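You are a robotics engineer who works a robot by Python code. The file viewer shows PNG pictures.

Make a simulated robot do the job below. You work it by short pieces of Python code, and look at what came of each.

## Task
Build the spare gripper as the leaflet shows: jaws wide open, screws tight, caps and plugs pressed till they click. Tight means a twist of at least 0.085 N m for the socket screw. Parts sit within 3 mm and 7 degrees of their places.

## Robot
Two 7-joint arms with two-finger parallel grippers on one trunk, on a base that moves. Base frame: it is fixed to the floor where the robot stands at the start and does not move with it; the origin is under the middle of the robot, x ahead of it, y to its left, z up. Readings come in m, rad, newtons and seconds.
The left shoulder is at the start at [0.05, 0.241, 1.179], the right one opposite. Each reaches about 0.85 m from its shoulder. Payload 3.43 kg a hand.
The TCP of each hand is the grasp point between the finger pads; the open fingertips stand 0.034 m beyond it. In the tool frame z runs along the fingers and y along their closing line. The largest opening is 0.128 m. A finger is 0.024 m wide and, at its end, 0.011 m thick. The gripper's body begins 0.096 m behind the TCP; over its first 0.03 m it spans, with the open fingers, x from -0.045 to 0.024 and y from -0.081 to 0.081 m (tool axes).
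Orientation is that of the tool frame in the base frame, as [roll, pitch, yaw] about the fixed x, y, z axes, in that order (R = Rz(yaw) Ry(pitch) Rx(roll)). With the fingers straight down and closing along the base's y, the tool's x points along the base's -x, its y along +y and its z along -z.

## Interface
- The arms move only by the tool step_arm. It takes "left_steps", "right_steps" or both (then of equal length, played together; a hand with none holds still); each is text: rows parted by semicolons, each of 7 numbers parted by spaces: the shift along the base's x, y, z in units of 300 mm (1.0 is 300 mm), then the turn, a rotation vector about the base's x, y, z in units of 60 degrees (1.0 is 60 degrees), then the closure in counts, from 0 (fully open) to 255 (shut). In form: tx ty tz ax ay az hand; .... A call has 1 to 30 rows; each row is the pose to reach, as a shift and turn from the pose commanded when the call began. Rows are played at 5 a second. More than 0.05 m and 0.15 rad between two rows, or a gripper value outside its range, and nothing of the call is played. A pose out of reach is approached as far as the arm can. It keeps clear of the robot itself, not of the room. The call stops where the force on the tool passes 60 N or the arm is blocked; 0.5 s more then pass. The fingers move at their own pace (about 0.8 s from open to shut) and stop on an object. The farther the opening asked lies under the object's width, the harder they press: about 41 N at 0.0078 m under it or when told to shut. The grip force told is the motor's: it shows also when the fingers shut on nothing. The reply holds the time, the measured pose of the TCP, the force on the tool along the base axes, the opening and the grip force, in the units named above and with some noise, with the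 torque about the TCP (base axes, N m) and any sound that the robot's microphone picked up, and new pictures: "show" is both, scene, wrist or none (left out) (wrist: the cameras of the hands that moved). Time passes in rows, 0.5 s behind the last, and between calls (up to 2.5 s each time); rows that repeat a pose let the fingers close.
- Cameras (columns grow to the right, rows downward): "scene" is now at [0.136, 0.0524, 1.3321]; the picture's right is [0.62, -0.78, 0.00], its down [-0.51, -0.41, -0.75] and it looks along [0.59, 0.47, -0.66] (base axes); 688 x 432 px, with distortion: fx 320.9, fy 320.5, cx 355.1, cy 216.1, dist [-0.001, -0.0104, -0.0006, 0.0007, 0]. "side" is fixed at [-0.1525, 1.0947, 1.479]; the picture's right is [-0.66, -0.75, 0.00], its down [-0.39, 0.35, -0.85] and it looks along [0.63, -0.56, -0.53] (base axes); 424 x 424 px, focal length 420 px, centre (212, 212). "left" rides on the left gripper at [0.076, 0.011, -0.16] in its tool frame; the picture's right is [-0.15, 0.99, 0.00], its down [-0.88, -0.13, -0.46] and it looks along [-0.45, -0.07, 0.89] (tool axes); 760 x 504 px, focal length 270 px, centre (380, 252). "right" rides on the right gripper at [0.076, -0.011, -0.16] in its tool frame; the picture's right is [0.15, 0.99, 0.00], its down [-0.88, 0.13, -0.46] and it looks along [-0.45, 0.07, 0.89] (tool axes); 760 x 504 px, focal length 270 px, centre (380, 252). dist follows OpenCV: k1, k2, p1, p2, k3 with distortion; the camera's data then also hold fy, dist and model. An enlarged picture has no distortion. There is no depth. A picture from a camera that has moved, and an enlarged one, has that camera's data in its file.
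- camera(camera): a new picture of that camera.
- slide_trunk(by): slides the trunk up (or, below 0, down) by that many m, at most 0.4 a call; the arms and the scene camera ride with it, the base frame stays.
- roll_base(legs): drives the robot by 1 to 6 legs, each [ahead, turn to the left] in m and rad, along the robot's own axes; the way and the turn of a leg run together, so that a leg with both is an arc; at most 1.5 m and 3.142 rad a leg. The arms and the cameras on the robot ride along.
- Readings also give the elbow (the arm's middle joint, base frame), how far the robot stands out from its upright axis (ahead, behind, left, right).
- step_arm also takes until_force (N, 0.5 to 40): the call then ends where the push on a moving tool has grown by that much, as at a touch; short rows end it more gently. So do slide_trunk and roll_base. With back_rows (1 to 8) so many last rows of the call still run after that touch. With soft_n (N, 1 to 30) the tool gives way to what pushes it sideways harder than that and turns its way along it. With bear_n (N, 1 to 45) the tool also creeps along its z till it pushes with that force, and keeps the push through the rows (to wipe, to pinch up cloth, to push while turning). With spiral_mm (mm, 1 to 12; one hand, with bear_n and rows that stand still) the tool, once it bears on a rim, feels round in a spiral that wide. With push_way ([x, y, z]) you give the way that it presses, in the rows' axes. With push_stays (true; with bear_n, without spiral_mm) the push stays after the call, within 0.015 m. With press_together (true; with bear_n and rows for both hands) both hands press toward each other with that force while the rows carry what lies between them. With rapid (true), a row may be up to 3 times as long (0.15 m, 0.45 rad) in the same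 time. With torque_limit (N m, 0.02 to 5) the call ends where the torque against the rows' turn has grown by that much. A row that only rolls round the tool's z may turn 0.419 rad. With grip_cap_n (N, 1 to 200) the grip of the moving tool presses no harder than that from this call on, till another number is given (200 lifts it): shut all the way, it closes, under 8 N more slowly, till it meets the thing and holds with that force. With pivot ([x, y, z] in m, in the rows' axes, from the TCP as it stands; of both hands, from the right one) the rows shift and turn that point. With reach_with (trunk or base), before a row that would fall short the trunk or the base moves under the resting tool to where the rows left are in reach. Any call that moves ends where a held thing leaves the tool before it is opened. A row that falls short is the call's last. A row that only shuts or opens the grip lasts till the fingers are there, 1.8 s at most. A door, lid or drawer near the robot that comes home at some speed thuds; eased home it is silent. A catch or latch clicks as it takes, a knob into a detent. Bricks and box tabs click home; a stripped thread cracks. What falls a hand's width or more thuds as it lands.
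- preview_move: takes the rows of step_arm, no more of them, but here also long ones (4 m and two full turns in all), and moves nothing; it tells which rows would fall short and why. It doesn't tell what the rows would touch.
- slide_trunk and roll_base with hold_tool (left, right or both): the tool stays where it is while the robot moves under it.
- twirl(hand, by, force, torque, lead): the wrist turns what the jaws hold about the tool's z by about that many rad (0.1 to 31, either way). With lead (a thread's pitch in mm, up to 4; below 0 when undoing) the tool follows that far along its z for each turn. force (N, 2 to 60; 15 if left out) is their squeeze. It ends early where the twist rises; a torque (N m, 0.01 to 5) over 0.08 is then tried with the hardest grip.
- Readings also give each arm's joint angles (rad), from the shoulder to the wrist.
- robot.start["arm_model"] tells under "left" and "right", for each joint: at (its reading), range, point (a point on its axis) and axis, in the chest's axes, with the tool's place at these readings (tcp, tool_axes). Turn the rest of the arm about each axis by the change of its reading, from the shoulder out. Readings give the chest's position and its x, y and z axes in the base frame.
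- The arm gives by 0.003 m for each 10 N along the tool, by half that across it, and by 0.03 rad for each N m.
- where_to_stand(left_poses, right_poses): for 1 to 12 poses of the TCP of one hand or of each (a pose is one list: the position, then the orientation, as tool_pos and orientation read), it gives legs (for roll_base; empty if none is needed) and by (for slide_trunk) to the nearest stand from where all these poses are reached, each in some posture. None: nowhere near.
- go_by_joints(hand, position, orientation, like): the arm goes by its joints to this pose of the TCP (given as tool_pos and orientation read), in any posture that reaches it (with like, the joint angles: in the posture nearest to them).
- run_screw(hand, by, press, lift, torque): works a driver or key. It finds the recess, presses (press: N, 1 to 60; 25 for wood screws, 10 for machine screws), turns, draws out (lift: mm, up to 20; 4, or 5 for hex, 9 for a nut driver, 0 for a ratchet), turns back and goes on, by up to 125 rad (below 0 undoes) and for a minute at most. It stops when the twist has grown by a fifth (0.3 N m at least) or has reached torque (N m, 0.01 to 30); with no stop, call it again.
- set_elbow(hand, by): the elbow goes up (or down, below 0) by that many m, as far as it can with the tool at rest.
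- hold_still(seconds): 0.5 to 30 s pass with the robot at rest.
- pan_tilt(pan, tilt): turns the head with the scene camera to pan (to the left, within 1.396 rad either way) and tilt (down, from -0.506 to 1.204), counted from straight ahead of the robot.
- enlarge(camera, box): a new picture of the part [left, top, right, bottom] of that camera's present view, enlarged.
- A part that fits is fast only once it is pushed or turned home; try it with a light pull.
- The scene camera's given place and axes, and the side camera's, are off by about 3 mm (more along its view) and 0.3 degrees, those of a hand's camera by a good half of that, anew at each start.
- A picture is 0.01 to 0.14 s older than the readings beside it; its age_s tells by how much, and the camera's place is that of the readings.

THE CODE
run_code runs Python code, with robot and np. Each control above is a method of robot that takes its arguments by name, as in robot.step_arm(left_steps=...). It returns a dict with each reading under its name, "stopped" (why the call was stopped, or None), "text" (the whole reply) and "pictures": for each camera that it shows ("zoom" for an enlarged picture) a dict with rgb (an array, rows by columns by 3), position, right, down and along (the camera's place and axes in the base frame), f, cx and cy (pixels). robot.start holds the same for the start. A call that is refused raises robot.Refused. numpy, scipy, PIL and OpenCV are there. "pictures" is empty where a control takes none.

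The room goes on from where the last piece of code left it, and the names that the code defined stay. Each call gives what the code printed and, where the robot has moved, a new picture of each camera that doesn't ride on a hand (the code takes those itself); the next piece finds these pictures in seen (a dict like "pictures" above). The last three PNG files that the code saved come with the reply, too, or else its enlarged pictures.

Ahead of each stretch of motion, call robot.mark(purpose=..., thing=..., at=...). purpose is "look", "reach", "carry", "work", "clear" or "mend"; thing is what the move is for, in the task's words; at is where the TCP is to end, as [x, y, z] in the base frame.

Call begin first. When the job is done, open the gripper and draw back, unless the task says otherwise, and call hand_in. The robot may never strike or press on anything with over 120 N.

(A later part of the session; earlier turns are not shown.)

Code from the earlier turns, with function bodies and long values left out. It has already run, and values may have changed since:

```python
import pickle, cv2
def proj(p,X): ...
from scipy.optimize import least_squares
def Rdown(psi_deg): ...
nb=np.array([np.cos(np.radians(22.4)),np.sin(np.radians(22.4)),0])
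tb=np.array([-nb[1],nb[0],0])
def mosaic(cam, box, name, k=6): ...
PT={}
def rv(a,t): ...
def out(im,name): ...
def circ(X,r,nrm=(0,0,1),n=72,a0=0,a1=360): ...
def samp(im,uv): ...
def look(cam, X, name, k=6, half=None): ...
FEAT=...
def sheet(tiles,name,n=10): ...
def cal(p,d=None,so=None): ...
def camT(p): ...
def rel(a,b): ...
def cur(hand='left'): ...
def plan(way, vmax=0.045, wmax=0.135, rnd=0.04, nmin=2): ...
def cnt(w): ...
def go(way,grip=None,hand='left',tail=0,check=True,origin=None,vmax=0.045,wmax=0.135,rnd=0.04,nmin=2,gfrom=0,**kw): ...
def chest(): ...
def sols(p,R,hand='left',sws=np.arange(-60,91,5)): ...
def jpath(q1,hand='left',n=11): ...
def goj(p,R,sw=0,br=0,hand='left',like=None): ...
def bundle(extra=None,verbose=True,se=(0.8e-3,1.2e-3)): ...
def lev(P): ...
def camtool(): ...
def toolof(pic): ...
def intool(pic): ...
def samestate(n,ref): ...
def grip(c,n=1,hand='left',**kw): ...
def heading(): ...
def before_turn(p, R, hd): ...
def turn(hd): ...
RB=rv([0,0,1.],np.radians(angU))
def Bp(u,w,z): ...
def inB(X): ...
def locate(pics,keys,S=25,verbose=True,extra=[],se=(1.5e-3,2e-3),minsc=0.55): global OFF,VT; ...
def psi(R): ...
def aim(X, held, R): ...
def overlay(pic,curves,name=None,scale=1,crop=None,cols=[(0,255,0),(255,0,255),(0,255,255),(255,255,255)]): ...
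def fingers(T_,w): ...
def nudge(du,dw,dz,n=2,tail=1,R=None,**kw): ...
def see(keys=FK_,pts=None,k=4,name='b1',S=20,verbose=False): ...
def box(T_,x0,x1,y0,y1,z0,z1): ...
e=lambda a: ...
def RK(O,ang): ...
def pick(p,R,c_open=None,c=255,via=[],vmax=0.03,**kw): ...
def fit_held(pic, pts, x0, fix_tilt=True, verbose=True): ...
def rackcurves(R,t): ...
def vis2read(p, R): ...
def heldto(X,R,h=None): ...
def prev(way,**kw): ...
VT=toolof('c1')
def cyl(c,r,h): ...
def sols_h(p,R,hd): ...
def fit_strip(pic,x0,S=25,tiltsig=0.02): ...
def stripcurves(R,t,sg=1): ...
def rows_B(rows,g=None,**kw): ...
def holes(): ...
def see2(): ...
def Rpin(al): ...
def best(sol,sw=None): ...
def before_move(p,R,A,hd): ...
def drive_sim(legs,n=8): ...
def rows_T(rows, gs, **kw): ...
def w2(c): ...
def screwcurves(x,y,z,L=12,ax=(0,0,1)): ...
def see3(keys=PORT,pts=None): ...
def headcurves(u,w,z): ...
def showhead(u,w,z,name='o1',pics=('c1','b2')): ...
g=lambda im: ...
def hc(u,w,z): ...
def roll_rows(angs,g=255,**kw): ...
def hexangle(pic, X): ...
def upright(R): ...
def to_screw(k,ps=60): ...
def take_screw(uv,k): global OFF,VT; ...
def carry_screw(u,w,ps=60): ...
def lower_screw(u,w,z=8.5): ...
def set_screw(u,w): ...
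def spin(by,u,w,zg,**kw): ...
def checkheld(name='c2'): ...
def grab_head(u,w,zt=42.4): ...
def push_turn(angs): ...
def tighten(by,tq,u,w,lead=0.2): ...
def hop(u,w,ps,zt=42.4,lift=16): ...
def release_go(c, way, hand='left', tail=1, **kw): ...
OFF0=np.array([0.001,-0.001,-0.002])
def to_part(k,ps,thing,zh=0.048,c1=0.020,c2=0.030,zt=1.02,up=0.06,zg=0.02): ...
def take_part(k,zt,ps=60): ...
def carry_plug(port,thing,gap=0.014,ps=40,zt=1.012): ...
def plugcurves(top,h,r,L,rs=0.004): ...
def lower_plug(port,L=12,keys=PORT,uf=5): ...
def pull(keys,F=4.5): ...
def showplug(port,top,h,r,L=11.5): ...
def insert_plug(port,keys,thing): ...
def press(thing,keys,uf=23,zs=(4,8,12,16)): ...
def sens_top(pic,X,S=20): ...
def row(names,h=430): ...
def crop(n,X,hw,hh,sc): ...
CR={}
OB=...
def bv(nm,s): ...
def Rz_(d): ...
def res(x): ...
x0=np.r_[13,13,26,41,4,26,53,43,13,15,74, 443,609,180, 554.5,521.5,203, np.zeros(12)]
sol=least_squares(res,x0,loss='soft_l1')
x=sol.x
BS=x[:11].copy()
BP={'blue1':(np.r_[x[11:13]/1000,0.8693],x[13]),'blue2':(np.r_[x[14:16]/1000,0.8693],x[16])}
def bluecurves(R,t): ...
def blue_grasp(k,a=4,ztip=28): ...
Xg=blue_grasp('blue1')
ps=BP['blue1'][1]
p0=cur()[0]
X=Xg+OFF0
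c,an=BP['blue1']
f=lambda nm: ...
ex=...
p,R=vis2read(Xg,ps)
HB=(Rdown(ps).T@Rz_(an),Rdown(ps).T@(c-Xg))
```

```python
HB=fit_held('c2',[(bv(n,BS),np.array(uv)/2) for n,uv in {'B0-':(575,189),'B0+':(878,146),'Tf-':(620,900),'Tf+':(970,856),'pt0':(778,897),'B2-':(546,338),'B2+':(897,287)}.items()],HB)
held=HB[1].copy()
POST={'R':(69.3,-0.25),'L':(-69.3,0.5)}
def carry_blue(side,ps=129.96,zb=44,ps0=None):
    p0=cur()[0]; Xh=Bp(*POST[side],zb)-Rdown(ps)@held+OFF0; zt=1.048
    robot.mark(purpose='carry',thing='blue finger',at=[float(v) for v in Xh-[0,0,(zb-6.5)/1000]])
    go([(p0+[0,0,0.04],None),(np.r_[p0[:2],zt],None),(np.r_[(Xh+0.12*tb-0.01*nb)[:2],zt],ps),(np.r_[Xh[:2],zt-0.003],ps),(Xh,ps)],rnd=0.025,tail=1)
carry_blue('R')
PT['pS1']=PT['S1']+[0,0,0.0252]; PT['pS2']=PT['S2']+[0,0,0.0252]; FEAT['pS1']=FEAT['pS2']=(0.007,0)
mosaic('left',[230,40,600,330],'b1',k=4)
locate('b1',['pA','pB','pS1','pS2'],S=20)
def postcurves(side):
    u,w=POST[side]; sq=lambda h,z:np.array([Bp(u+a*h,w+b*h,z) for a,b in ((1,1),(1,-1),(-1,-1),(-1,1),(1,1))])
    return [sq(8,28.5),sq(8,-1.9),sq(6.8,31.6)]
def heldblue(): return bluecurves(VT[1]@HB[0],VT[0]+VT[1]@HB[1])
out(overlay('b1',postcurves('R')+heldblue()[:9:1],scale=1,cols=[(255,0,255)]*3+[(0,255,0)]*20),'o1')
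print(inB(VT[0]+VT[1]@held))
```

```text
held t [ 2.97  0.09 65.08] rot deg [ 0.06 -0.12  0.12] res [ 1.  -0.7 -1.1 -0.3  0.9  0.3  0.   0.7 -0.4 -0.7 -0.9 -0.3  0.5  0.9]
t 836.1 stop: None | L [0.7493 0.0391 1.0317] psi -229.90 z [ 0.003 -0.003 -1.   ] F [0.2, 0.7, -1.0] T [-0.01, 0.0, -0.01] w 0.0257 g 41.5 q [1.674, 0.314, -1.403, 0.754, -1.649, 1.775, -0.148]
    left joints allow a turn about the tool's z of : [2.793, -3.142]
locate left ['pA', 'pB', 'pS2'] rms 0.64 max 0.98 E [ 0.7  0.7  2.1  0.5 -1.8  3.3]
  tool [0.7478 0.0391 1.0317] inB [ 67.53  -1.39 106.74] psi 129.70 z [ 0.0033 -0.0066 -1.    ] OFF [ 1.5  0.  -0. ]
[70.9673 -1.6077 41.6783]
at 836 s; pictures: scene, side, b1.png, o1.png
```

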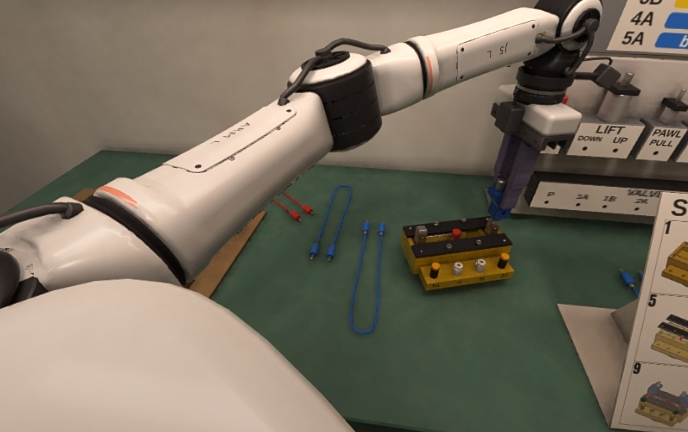

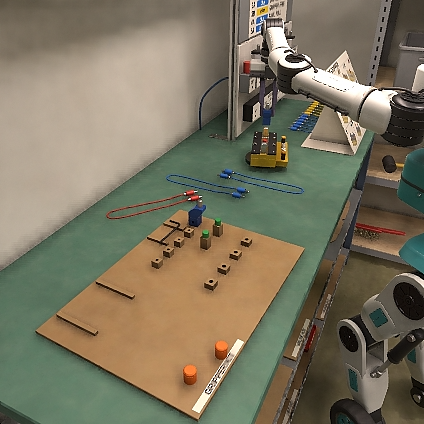

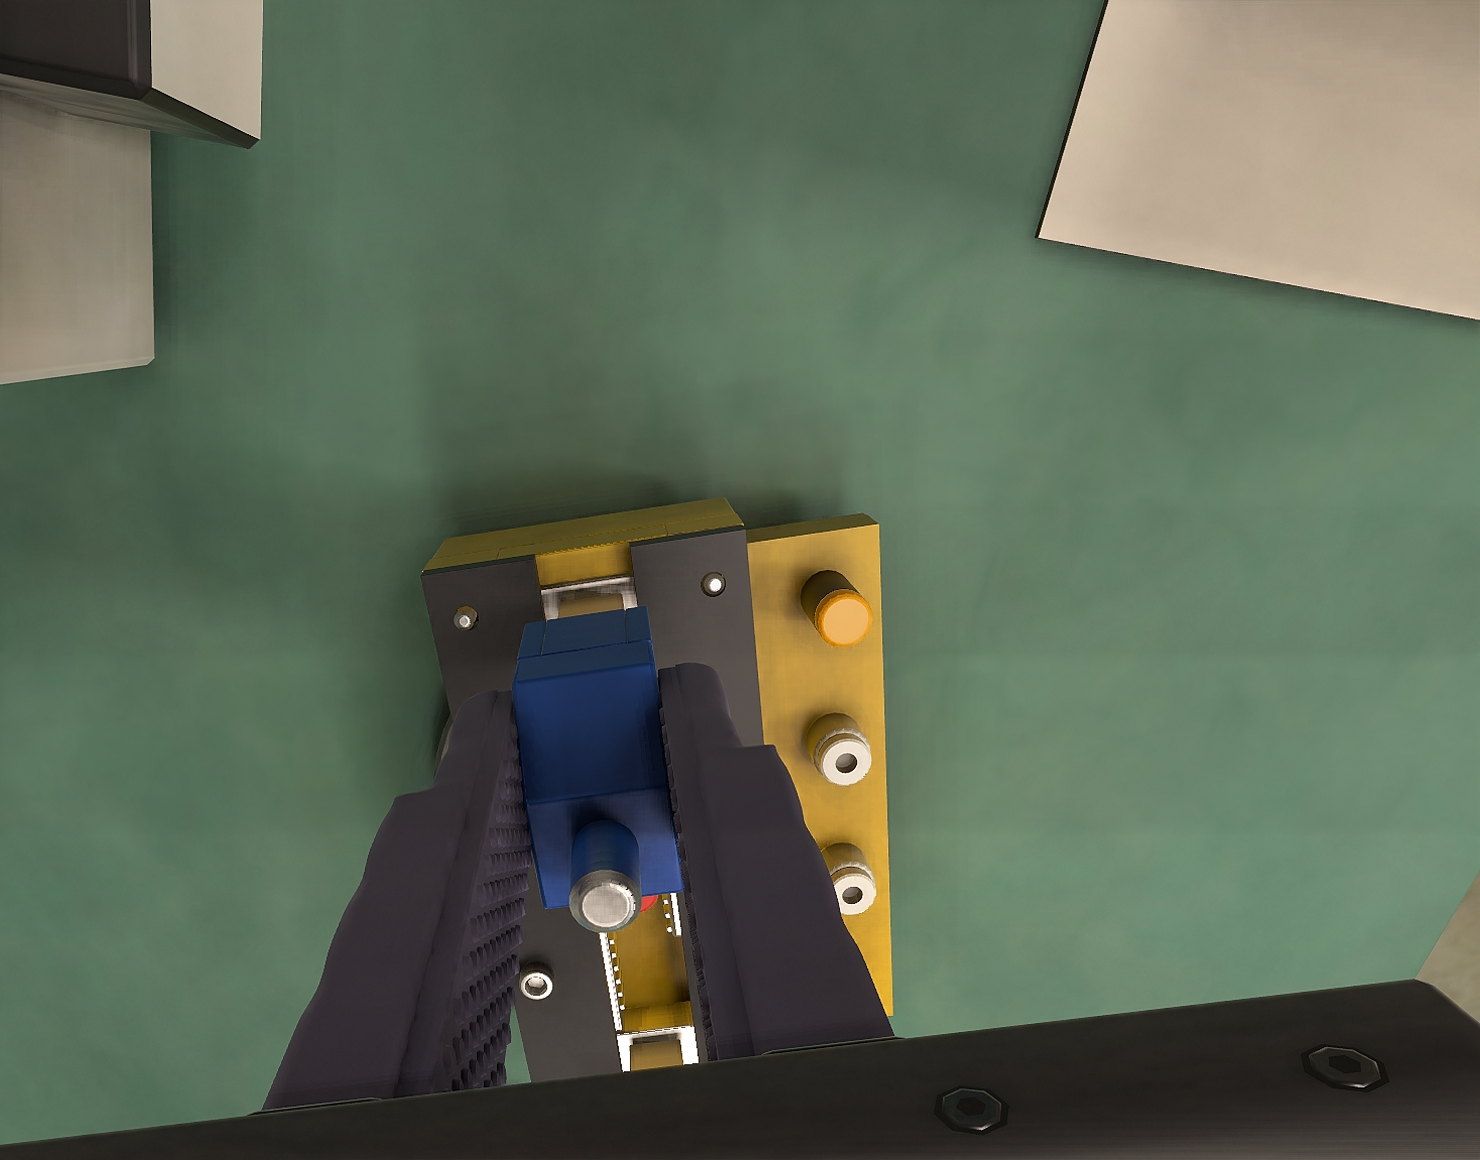

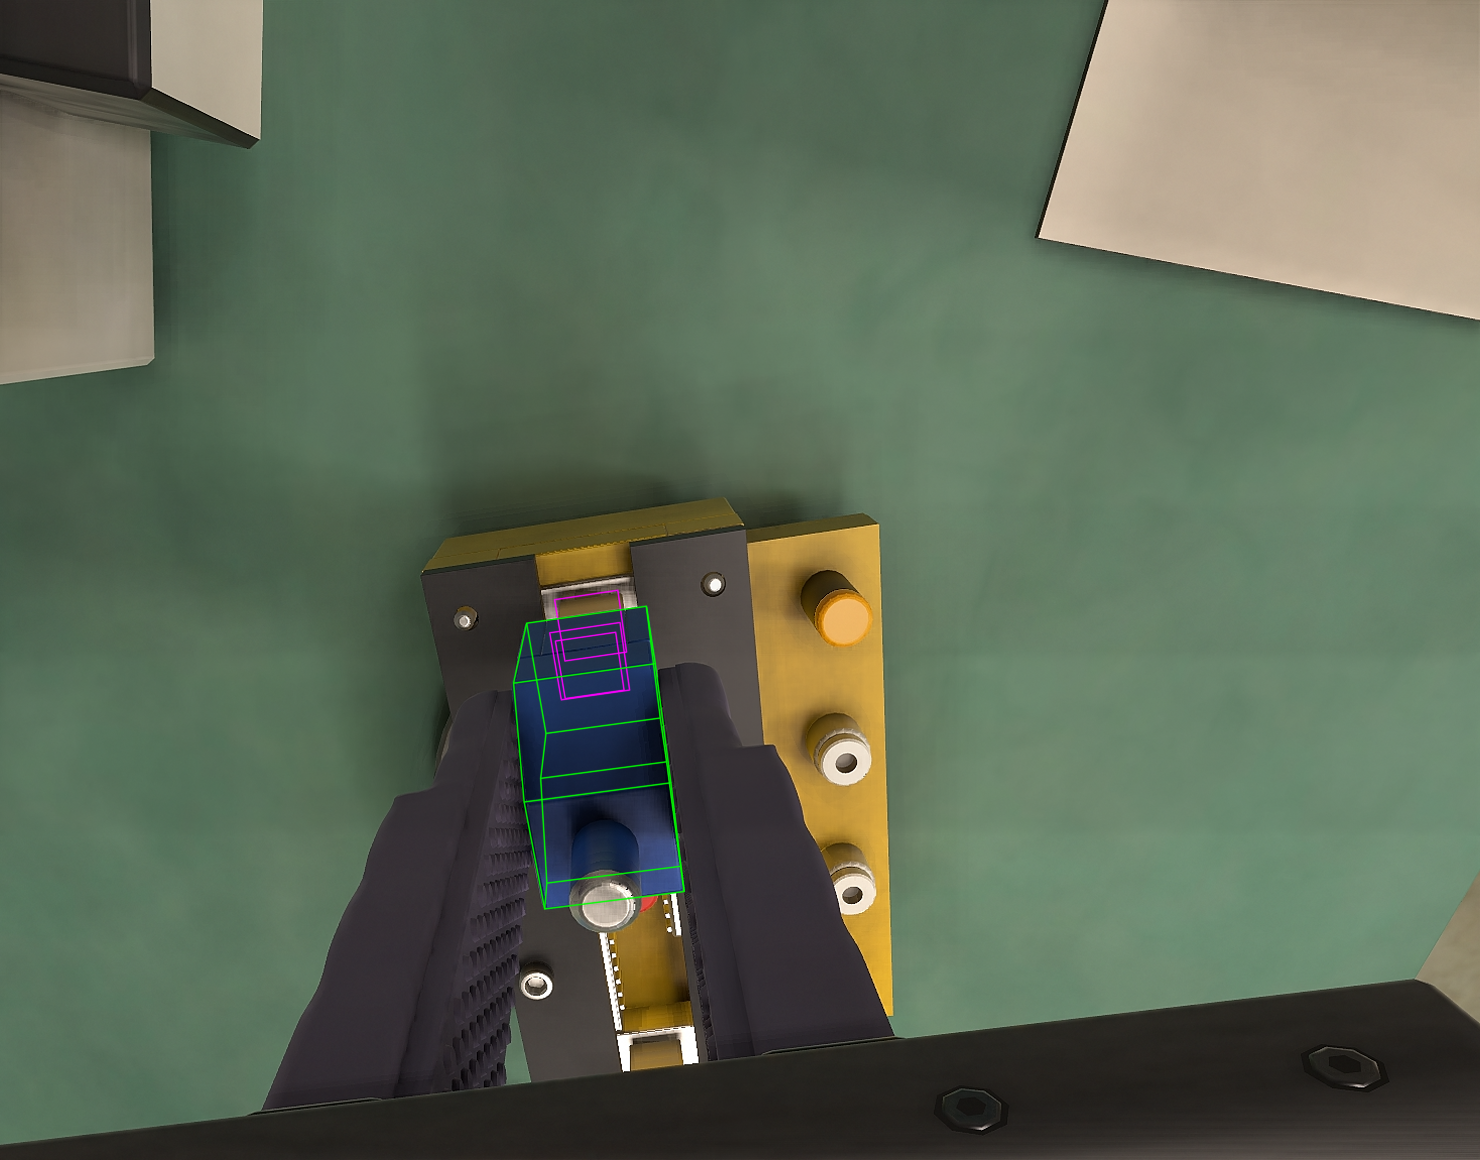

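```python
for k in ('dFL','dFR','dBL','dBR'): print(k,inB(PT[k]).round(2))
locate('b1',['pA','pB','pS2'],S=20,extra=[('b1',PT['dFR'],np.array([714.7,585.]),'dFR'),('b1',PT['dBR'],np.array([464.5,621.5]),'dBR'),('b1',PT['sBL'],np.array([536.5,985.5]),'sBL')])
print(inB(VT[0]+VT[1]@held))
def showblue(side):
    X=Bp(*POST[side],30)
    look('scene',[X,PT['pA'],PT['pB']],'b2',k=5); look('side',X,'b3')
    for n in ('b2','b3'): locate(n,['pA','pB'],S=8,verbose=True)
    cs=postcurves(side)+heldblue()[:9]; cols=[(255,0,255)]*3+[(0,255,0)]*20
    out(np.hstack([overlay('b1',cs,scale=4,crop=(X+[0,0,-0.01],90,90),cols=cols),overlay('b2',cs,scale=4,crop=(X,70,90),cols=cols),overlay('b3',cs,scale=6,crop=(X,40,60),cols=cols)]),'o1')
showblue('R')
```

```text
dFL [-78.  -31.    7.5]
dFR [ 78.  -31.    7.5]
dBL [-78.   31.    7.5]
dBR [78.  31.   7.5]
locate left ['dFR', 'dBR', 'sBL', 'pA', 'pB', 'pS2'] rms 0.98 max 2.58 E [ 0.   1.1 -1.3  0.7 -2.1 -0.1]
  tool [0.7491 0.0385 1.0349] inB [ 68.77  -0.8  109.89] psi 129.87 z [ 0.0049 -0.0058 -1.    ] OFF [ 0.2  0.6 -3.2]
[72.2427 -0.894  44.8295]
locate scene ['pA', 'pB'] rms 0.01 max 0.01 E [-0.6 -0.2  0.2  0.2 -0.6  0. ]
locate side ['pA', 'pB'] rms 0.06 max 0.07 E [ 0.   0.   0.  -0.2 -0.1 -0. ]
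at 836 s; pictures: b2.png, b3.png, o1.png
```

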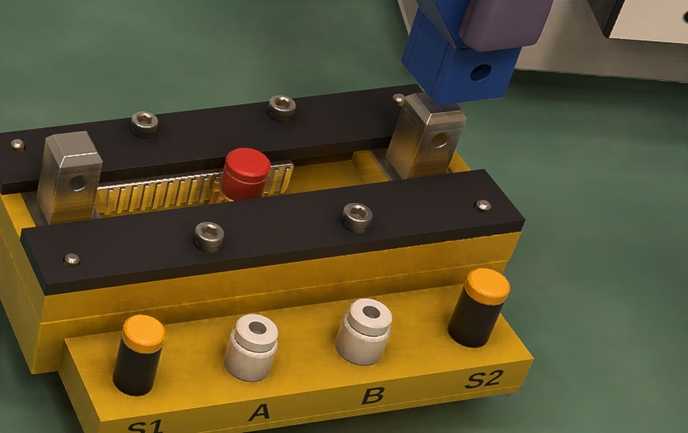

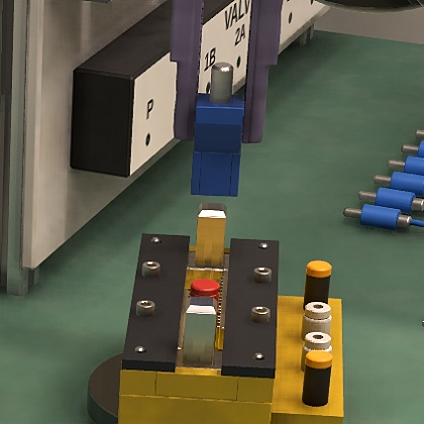

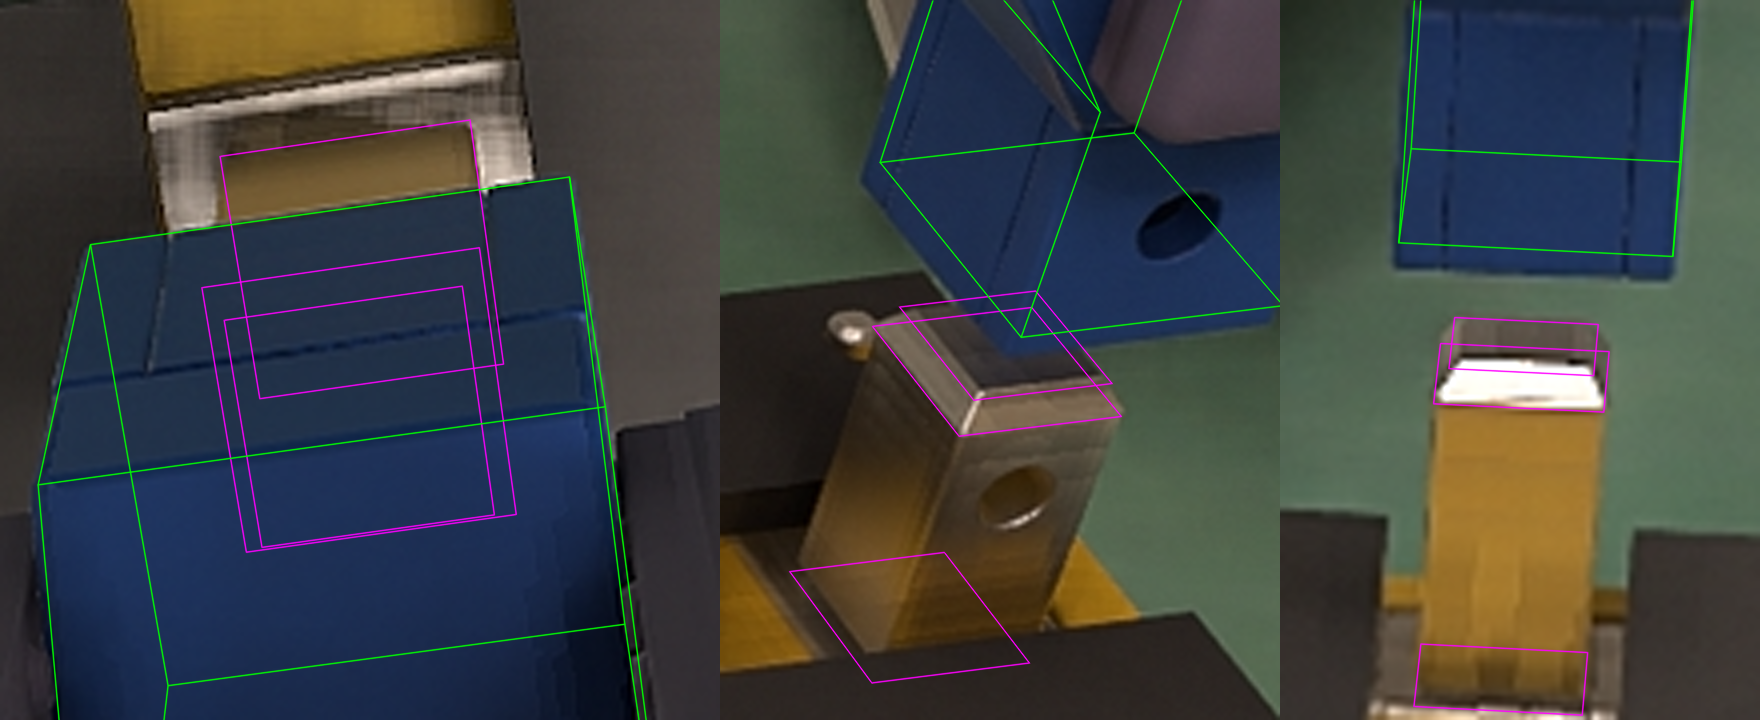

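```python
def solve_off(X,offs):
    # offs: (pic,du,dv) in picture px
    f=lambda d:np.concatenate([(proj(cal(n),X+RB@d/1000)-proj(cal(n),X)-[a,b])/s for n,a,b,s in offs])
    s=least_squares(f,np.zeros(3)); return s.x,s.fun
X=VT[0]+VT[1]@held
d,fr=solve_off(X,[('b2',-19.5/4,17/4,0.5),('b3',-2/6,24.5/6,0.5),('b1',0,0.3,1.0)]); print(d,fr,inB(X)+d)
```

```text
[-0.9539  0.2173 -2.1283] [ 0.9714  0.5183 -0.7136  0.1667 -0.2985  1.041 ] [71.2888 -0.6767 42.7012]
at 836 s; pictures: none, as the robot has not moved
```

```python
held=held+VT[1].T@RB@d/1000; HB=(HB[0],held.copy())
def mk_tpl(pic,keys,h=14):
    global TPL
    TPL={}; p=cal(pic); im=p['rgb'].astype(np.float32)
    for k in keys:
        c=proj(p,PT[k]); TPL[k]=cv2.getRectSubPix(im,(2*h+1,2*h+1),(float(c[0]-0.5),float(c[1]-0.5)))
def see4(name='b1',k=4,S=25):
    look('left',[PT[q] for q in TPL]+[cur()[0]+cur()[1]@held],name,k=k); p=cal(name); im=p['rgb'].astype(np.float32); ex=[]
    for q,t in TPL.items():
        c=np.round(proj(p,PT[q])-0.5); h=t.shape[0]//2
        win=cv2.getRectSubPix(im,(2*(h+S)+1,)*2,(float(c[0]),float(c[1]))); m=cv2.matchTemplate(win,t,cv2.TM_CCOEFF_NORMED)
        j,i=np.unravel_index(m.argmax(),m.shape)
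        if m.max()>0.7 and 0<i<2*S and 0<j<2*S:
            sub=lambda a,b,c_:(a-c_)/(2*(a-2*b+c_))
            ex.append((name,PT[q],c+0.5+[i-S+sub(*m[j,i-1:i+2]),j-S+sub(*m[j-1:j+2,i])],q))
    locate(name,[],extra=ex,verbose=False)
    print([x[3] for x in ex],'held at',inB(VT[0]+VT[1]@held).round(2),'psi %.2f'%psi(VT[1]),'z',(RB.T@VT[1][:,2]).round(4),'read',inB(cur()[0]).round(1))
mk_tpl('b1',['dFR','dBR','sBL','pA','pB','pS2'])
def insert_blue(side):
    tg=np.array([*POST[side],35.0]); d=tg-inB(VT[0]+VT[1]@held)
    rows_B([d*0.6,d,d]); see4()
    h=inB(VT[0]+VT[1]@held); d=tg-h
    rows_B([(d[0],d[1],z) for z in np.r_[-0.5,np.linspace(-3,5.0-h[2],7)]],until_force=4); see4()
insert_blue('R')
```

```text
t 837.0 stop: None | L [0.7481 0.0405 1.0224] psi -229.90 z [ 0.001 -0.004 -1.   ] F [0.7, -0.2, -1.2] T [-0.02, 0.03, 0.0] w 0.0257 g 41.6 q [1.655, 0.333, -1.403, 0.789, -1.649, 1.761, -0.134]
    left joints allow a turn about the tool's z of : [2.793, -3.142]
['dFR', 'dBR', 'sBL', 'pA', 'pB', 'pS2'] held at [68.93 -0.79 32.45] psi 129.88 z [ 0.006  -0.0026 -1.    ] read [66.6 -0.3 97.4]
t 838.8 stop: None | L [0.7481 0.0416 0.9967] psi -229.79 z [ 0.001 -0.004 -1.   ] F [0.5, -0.4, 2.0] T [0.02, 0.0, 0.01] w 0.0257 g 40.7 q [1.611, 0.354, -1.412, 0.826, -1.66, 1.719, -0.119]
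    left joints allow a turn about the tool's z of : [2.793, -3.142]
['dFR', 'dBR', 'pA', 'pB', 'pS2'] held at [68.22 -0.06  6.95] psi 129.91 z [ 0.0091 -0.0013 -1.    ] read [65.8  0.4 71.7]
at 839 s; pictures: scene, side, b1.png
```

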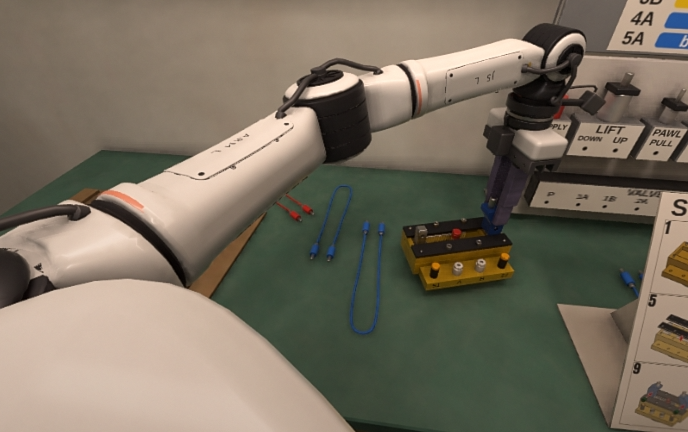

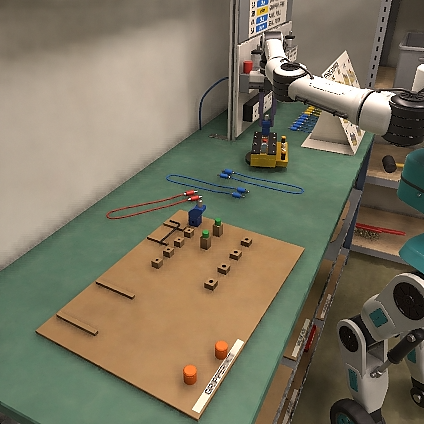

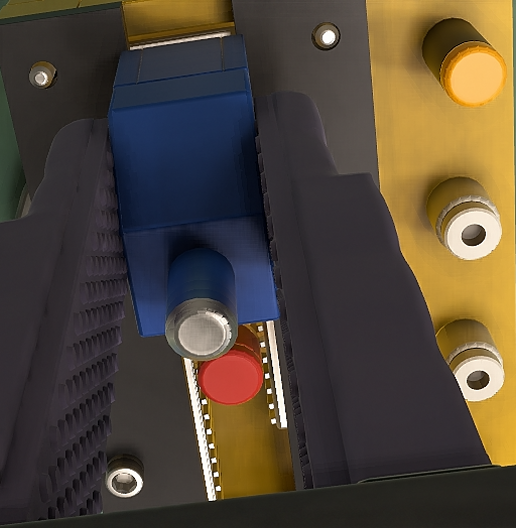

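```python
look('scene',[Bp(-69,0,30),Bp(69,0,30),PT['pA'],PT['pB']],'b2',k=6); locate('b2',['pA','pB'],S=8)
cs=postcurves('L')[::2]+bluecurves(Rz_(129.96),Bp(69.3,-0.25,6.5)); cols=[(255,0,255)]*2+[(0,255,0)]*20
out(np.hstack([overlay('b2',cs,scale=5,crop=(Bp(-69,0,25),70,70),cols=cols),overlay('b2',cs,scale=5,crop=(Bp(69,0,22),70,70),cols=cols)]),'o1')
```

```text
locate scene ['pA', 'pB'] rms 0.04 max 0.05 E [-0.5 -0.2  0.2  0.2 -0.6  0.2]
at 839 s; pictures: b2.png, o1.png
```

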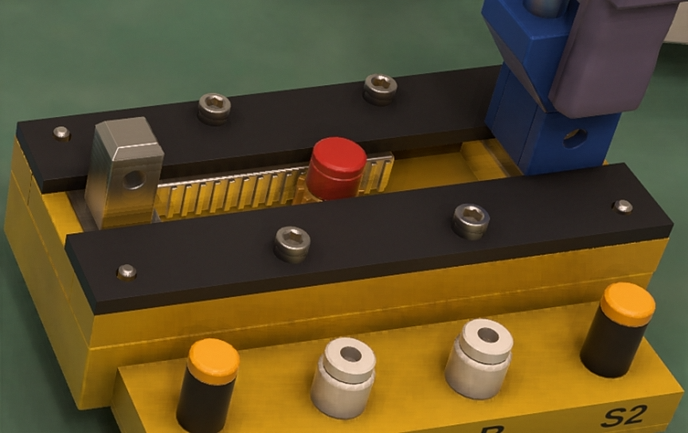

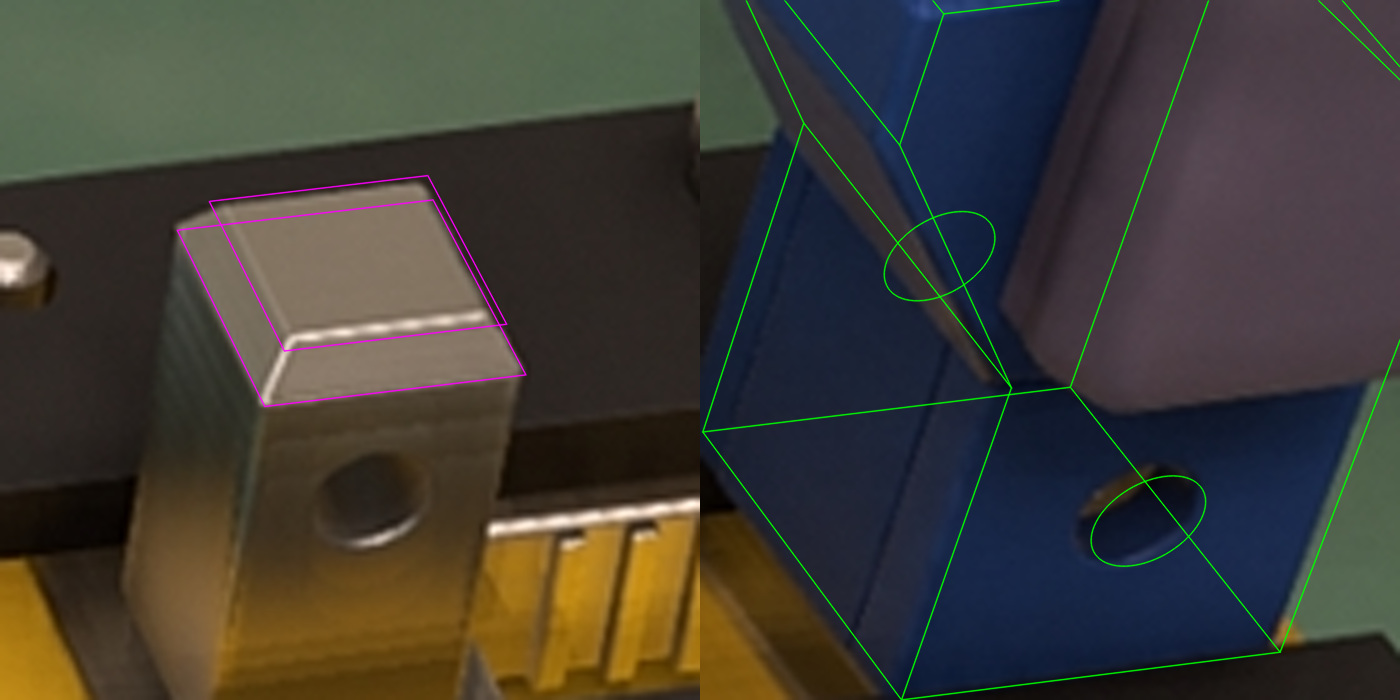

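```python
rows_B([(1.3,0,0)])
Xg=blue_grasp('blue2'); ps=BP['blue2'][1]-180; print(Xg,ps)
robot.mark(purpose='reach',thing='blue finger',at=[float(v) for v in Xg])
p0=cur()[0]; X=Xg+OFF0
release_go(cnt(0.040),[(np.r_[p0[:2],1.062],None),(np.r_[(p0+0.08*tb)[:2],1.062],120),([X[0],X[1],1.03],ps+4),(X+[0,0,0.040],ps)],rnd=0.02)
look('left',BP['blue2'][0]+[0,0,0.04],'c1',k=4); look('scene',[Bp(-69,0,30),Bp(69,0,60),PT['pA'],PT['pB']],'b2',k=5)
out(overlay('c1',bluecurves(Rz_(BP['blue2'][1]),BP['blue2'][0]),scale=2,cols=[(0,255,0)]),'o1')
```

```text
t 839.2 stop: None | L [0.7482 0.0415 0.9967] psi -229.79 z [ 0.    -0.003 -1.   ] F [-0.9, 1.2, 1.9] T [0.06, -0.01, 0.02] w 0.0257 g 40.7 q [1.611, 0.349, -1.412, 0.819, -1.66, 1.719, -0.122]
    left joints allow a turn about the tool's z of : [2.793, -3.142]
[0.5507 0.5192 0.9333] 24.58002917652007
t 843.8 stop: None | L [0.5508 0.5202 0.9681] psi 24.44 z [-0.001  0.001 -1.   ] F [-0.9, -0.7, 0.8] T [-0.02, 0.02, -0.03] w 0.0404 g 0.2 q [1.559, 1.773, -1.468, 1.611, -1.566, 1.662, -2.592]
    left joints allow a turn about the tool's z of : [0.349, -5.585]
at 844 s; pictures: scene, side, c1.png, b2.png, o1.png
```

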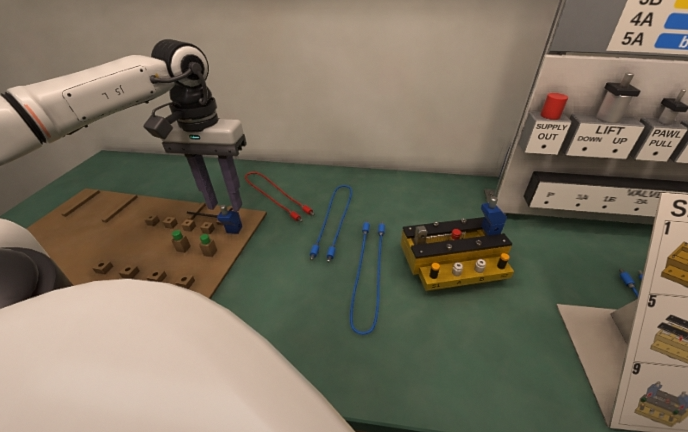

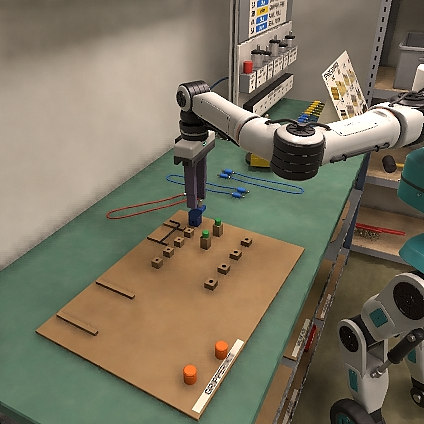

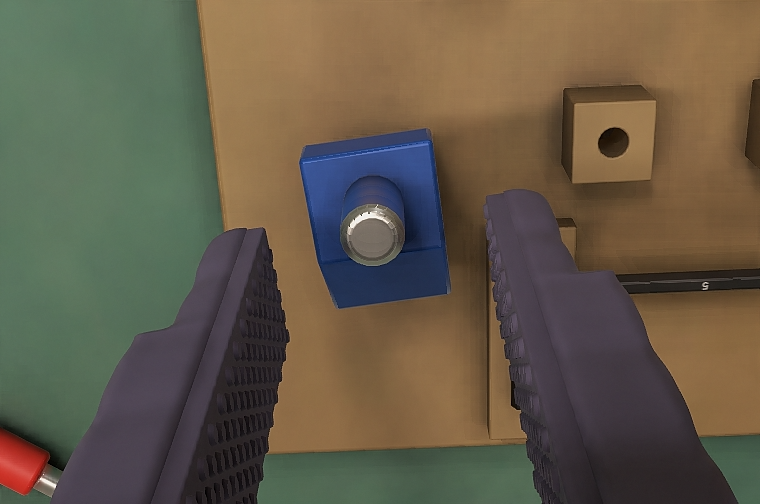

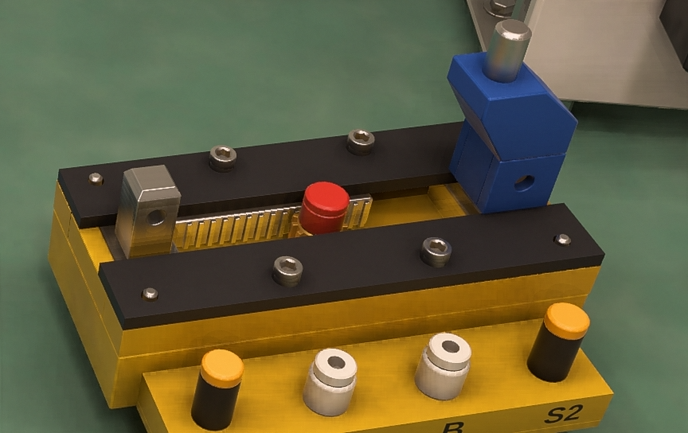

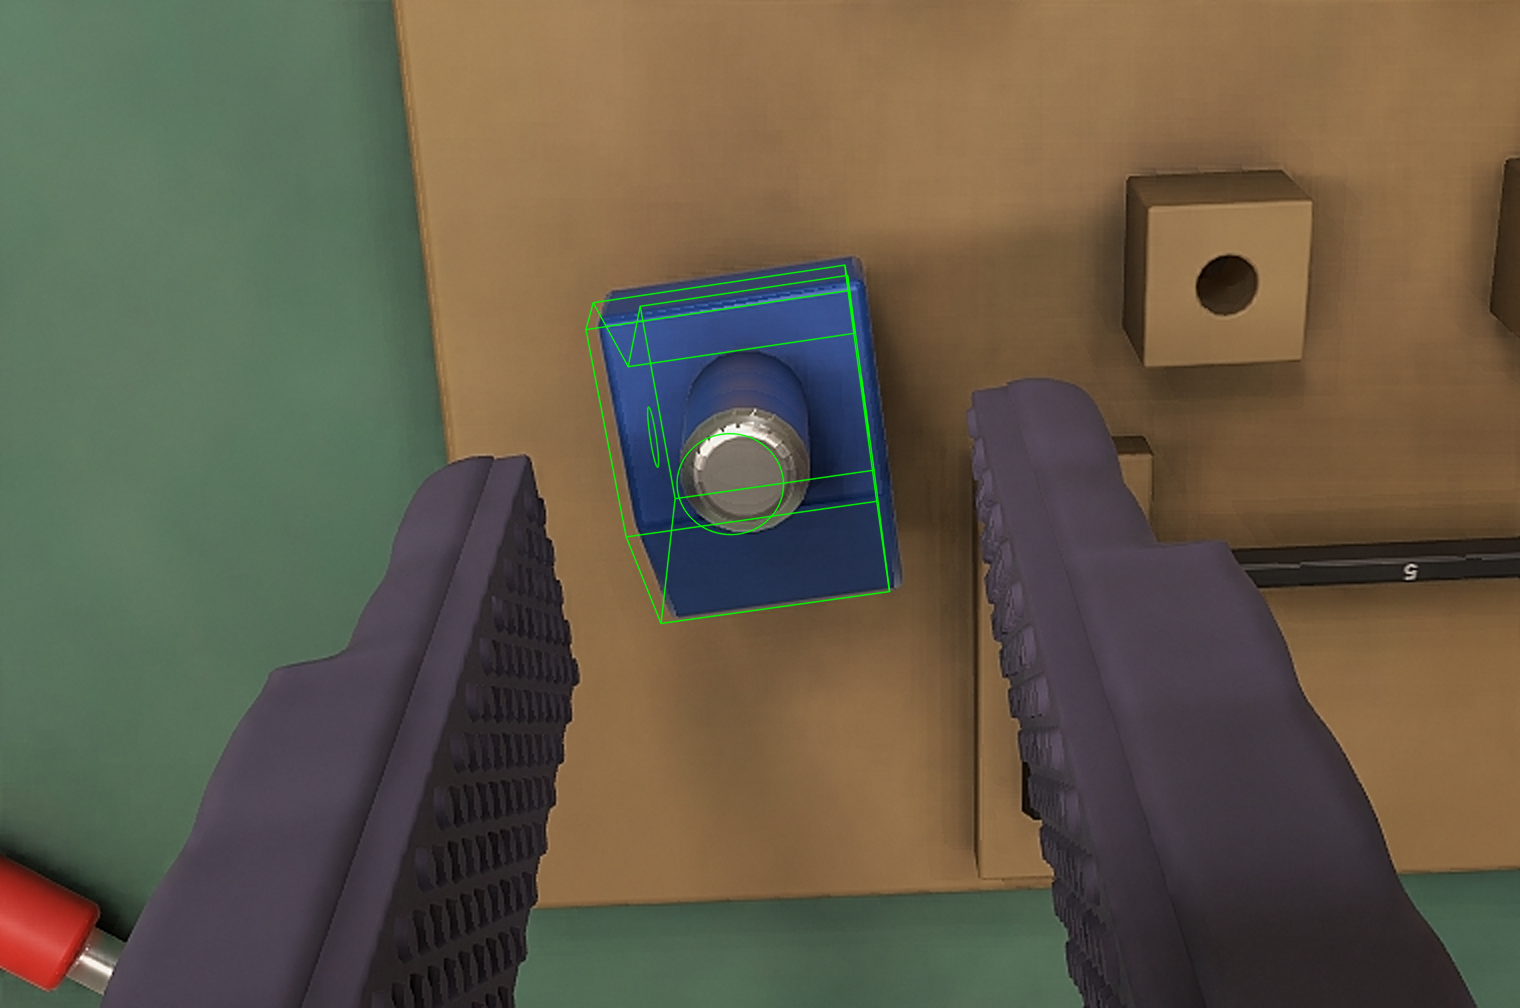

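```python
c,an=BP['blue2']; f=lambda nm:c+Rz_(an)@bv(nm,BS)/1000
ex=[('c1',f(n),np.array(uv)/2,n) for n,uv in {'Tf+':(601,322),'Tf-':(862,281),'B2+':(677,617),'B2-':(902,586),'pt0':(744,477)}.items()]
locate('c1',[],extra=ex)
p,R=vis2read(Xg,ps); pick(p,R,vmax=0.018)
look('left',cur()[0]+[0,0,-0.02],'c2',k=5)
HB=(Rdown(ps).T@Rz_(an),Rdown(ps).T@(c-Xg)); print(HB)
out(overlay(intool('c2'),bluecurves(*HB),scale=2,cols=[(0,255,0)]),'o1')
```

```text
locate left ['Tf+', 'Tf-', 'B2+', 'B2-', 'pt0'] rms 0.60 max 1.35 E [-0.7  0.8  0.1  0.4 -3.   0. ]
  tool [0.5494 0.5192 0.9694] inB [-427.96  154.88   44.43] psi 24.18 z [-0.0021 -0.0017 -1.    ] OFF [ 1.4  1.  -1.3]
t 845.7 stop: None | L [0.5521 0.5167 0.9323] psi 25.13 z [ 0.004  0.004 -1.   ] F [0.0, 0.5, -0.3] T [-0.01, -0.01, 0.03] w 0.0254 g 40.4 q [1.504, 1.772, -1.536, 1.618, -1.562, 1.536, -2.574]
    left_mean force : [0.16, 0.02, 0.2]
    right_mean force : [-0.15, 0.28, -0.13]
    left joints allow a turn about the tool's z of : [0.349, -5.585]
(array([[ 1., -0.,  0.],
       [-0., -1.,  0.],
       [ 0.,  0., -1.]]), array([-0.004, -0.   ,  0.064]))
at 846 s; pictures: scene, side, c2.png, o1.png
```

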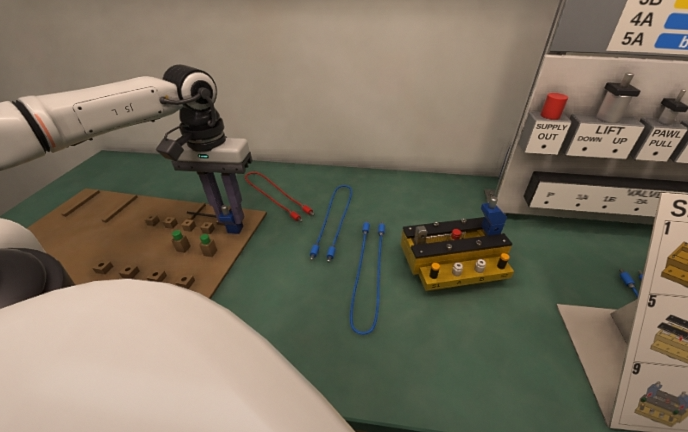

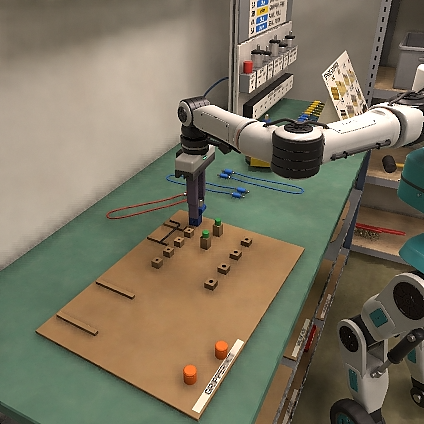

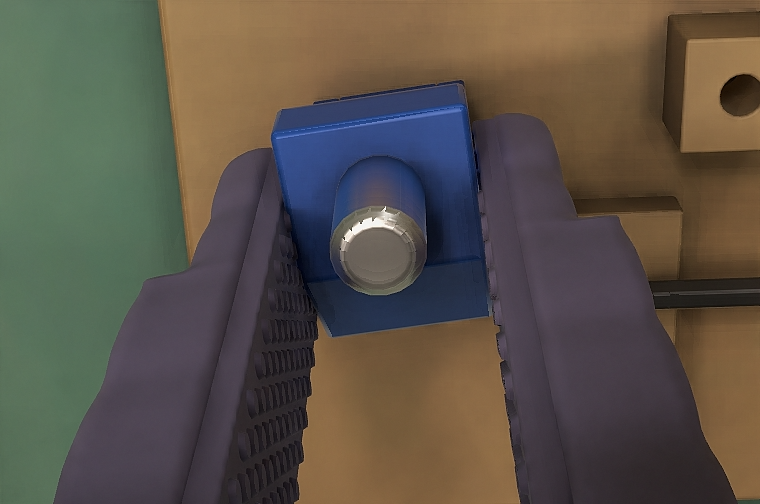

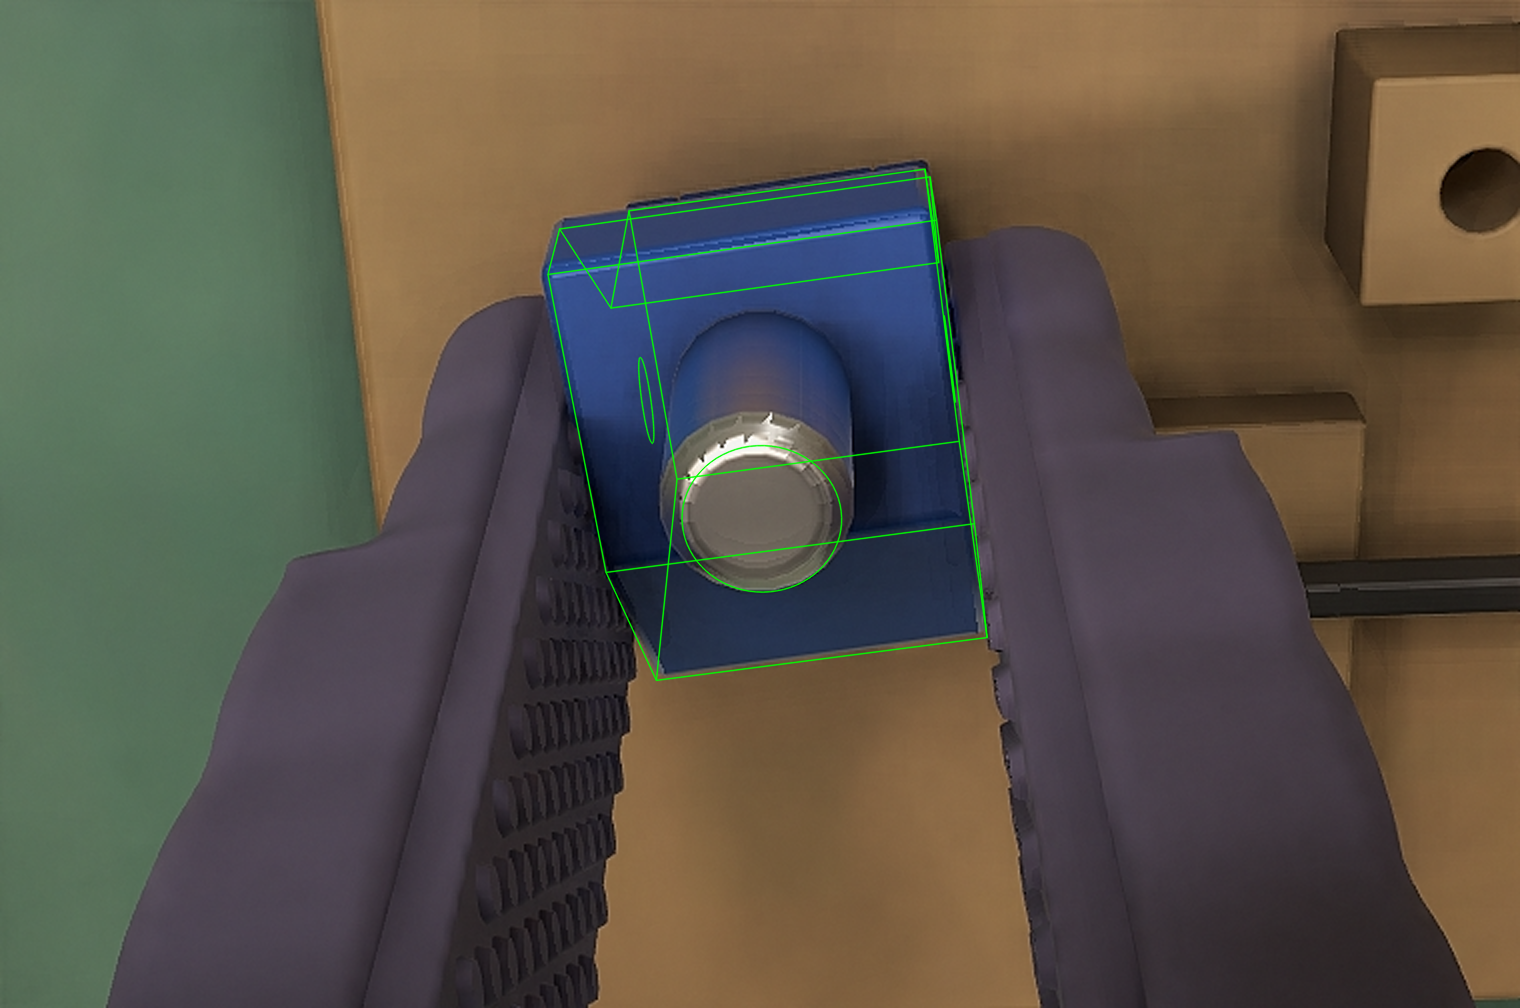

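```python
HB=fit_held('c2',[(bv(n,BS),np.array(uv)/2) for n,uv in {'F0+':(628,204),'F0-':(925,160),'Tf+':(544,268),'Tf-':(934,211),'pt0':(758,512),'B2+':(665,673),'B2-':(982,631)}.items()],HB)
held=HB[1].copy()
carry_blue('L')
mosaic('left',[270,60,540,300],'b1',k=4)
locate('b1',['pA','pB','pS2','pS1'],S=20)
out(overlay('b1',postcurves('L')+heldblue()[:9:1]+[circ(PT[k],0.002,a1=359.9) for k in ('dFL','dBL','dFR','dBR','sFL','sFR','sBL','sBR')],scale=1,cols=[(255,0,255)]*3+[(0,255,0)]*20),'o1')
print(inB(VT[0]+VT[1]@held))
```

```text
held t [-3.55  0.14 64.63] rot deg [-0.13  0.12 -0.44] res [ 0.6  0.3 -0.3  0.5  0.6  0.3 -0.8  0.3  0.4 -0.1 -3.5  0.   2.9 -1.3]
t 850.3 stop: None | L [0.6639 0.1396 1.0348] psi -230.13 z [-0.001 -0.002 -1.   ] F [-0.7, 0.3, -0.8] T [0.01, 0.03, 0.03] w 0.0259 g 40.5 q [1.67, 0.815, -1.408, 1.489, -1.52, 1.808, 0.091]
    left joints allow a turn about the tool's z of : [2.967, -2.793]
locate left ['pA', 'pB', 'pS1'] rms 0.62 max 1.02 E [ 0.4  1.7 -3.2 -1.   1.2 -1.6]
  tool [0.664  0.1404 1.0389] inB [-63.99  -0.62 113.85] psi 129.70 z [ 0.0007 -0.0023 -1.    ] OFF [-0.1 -0.8 -4.1]
[-67.4042  -0.8003  49.2108]
at 850 s; pictures: scene, side, b1.png, o1.png
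```

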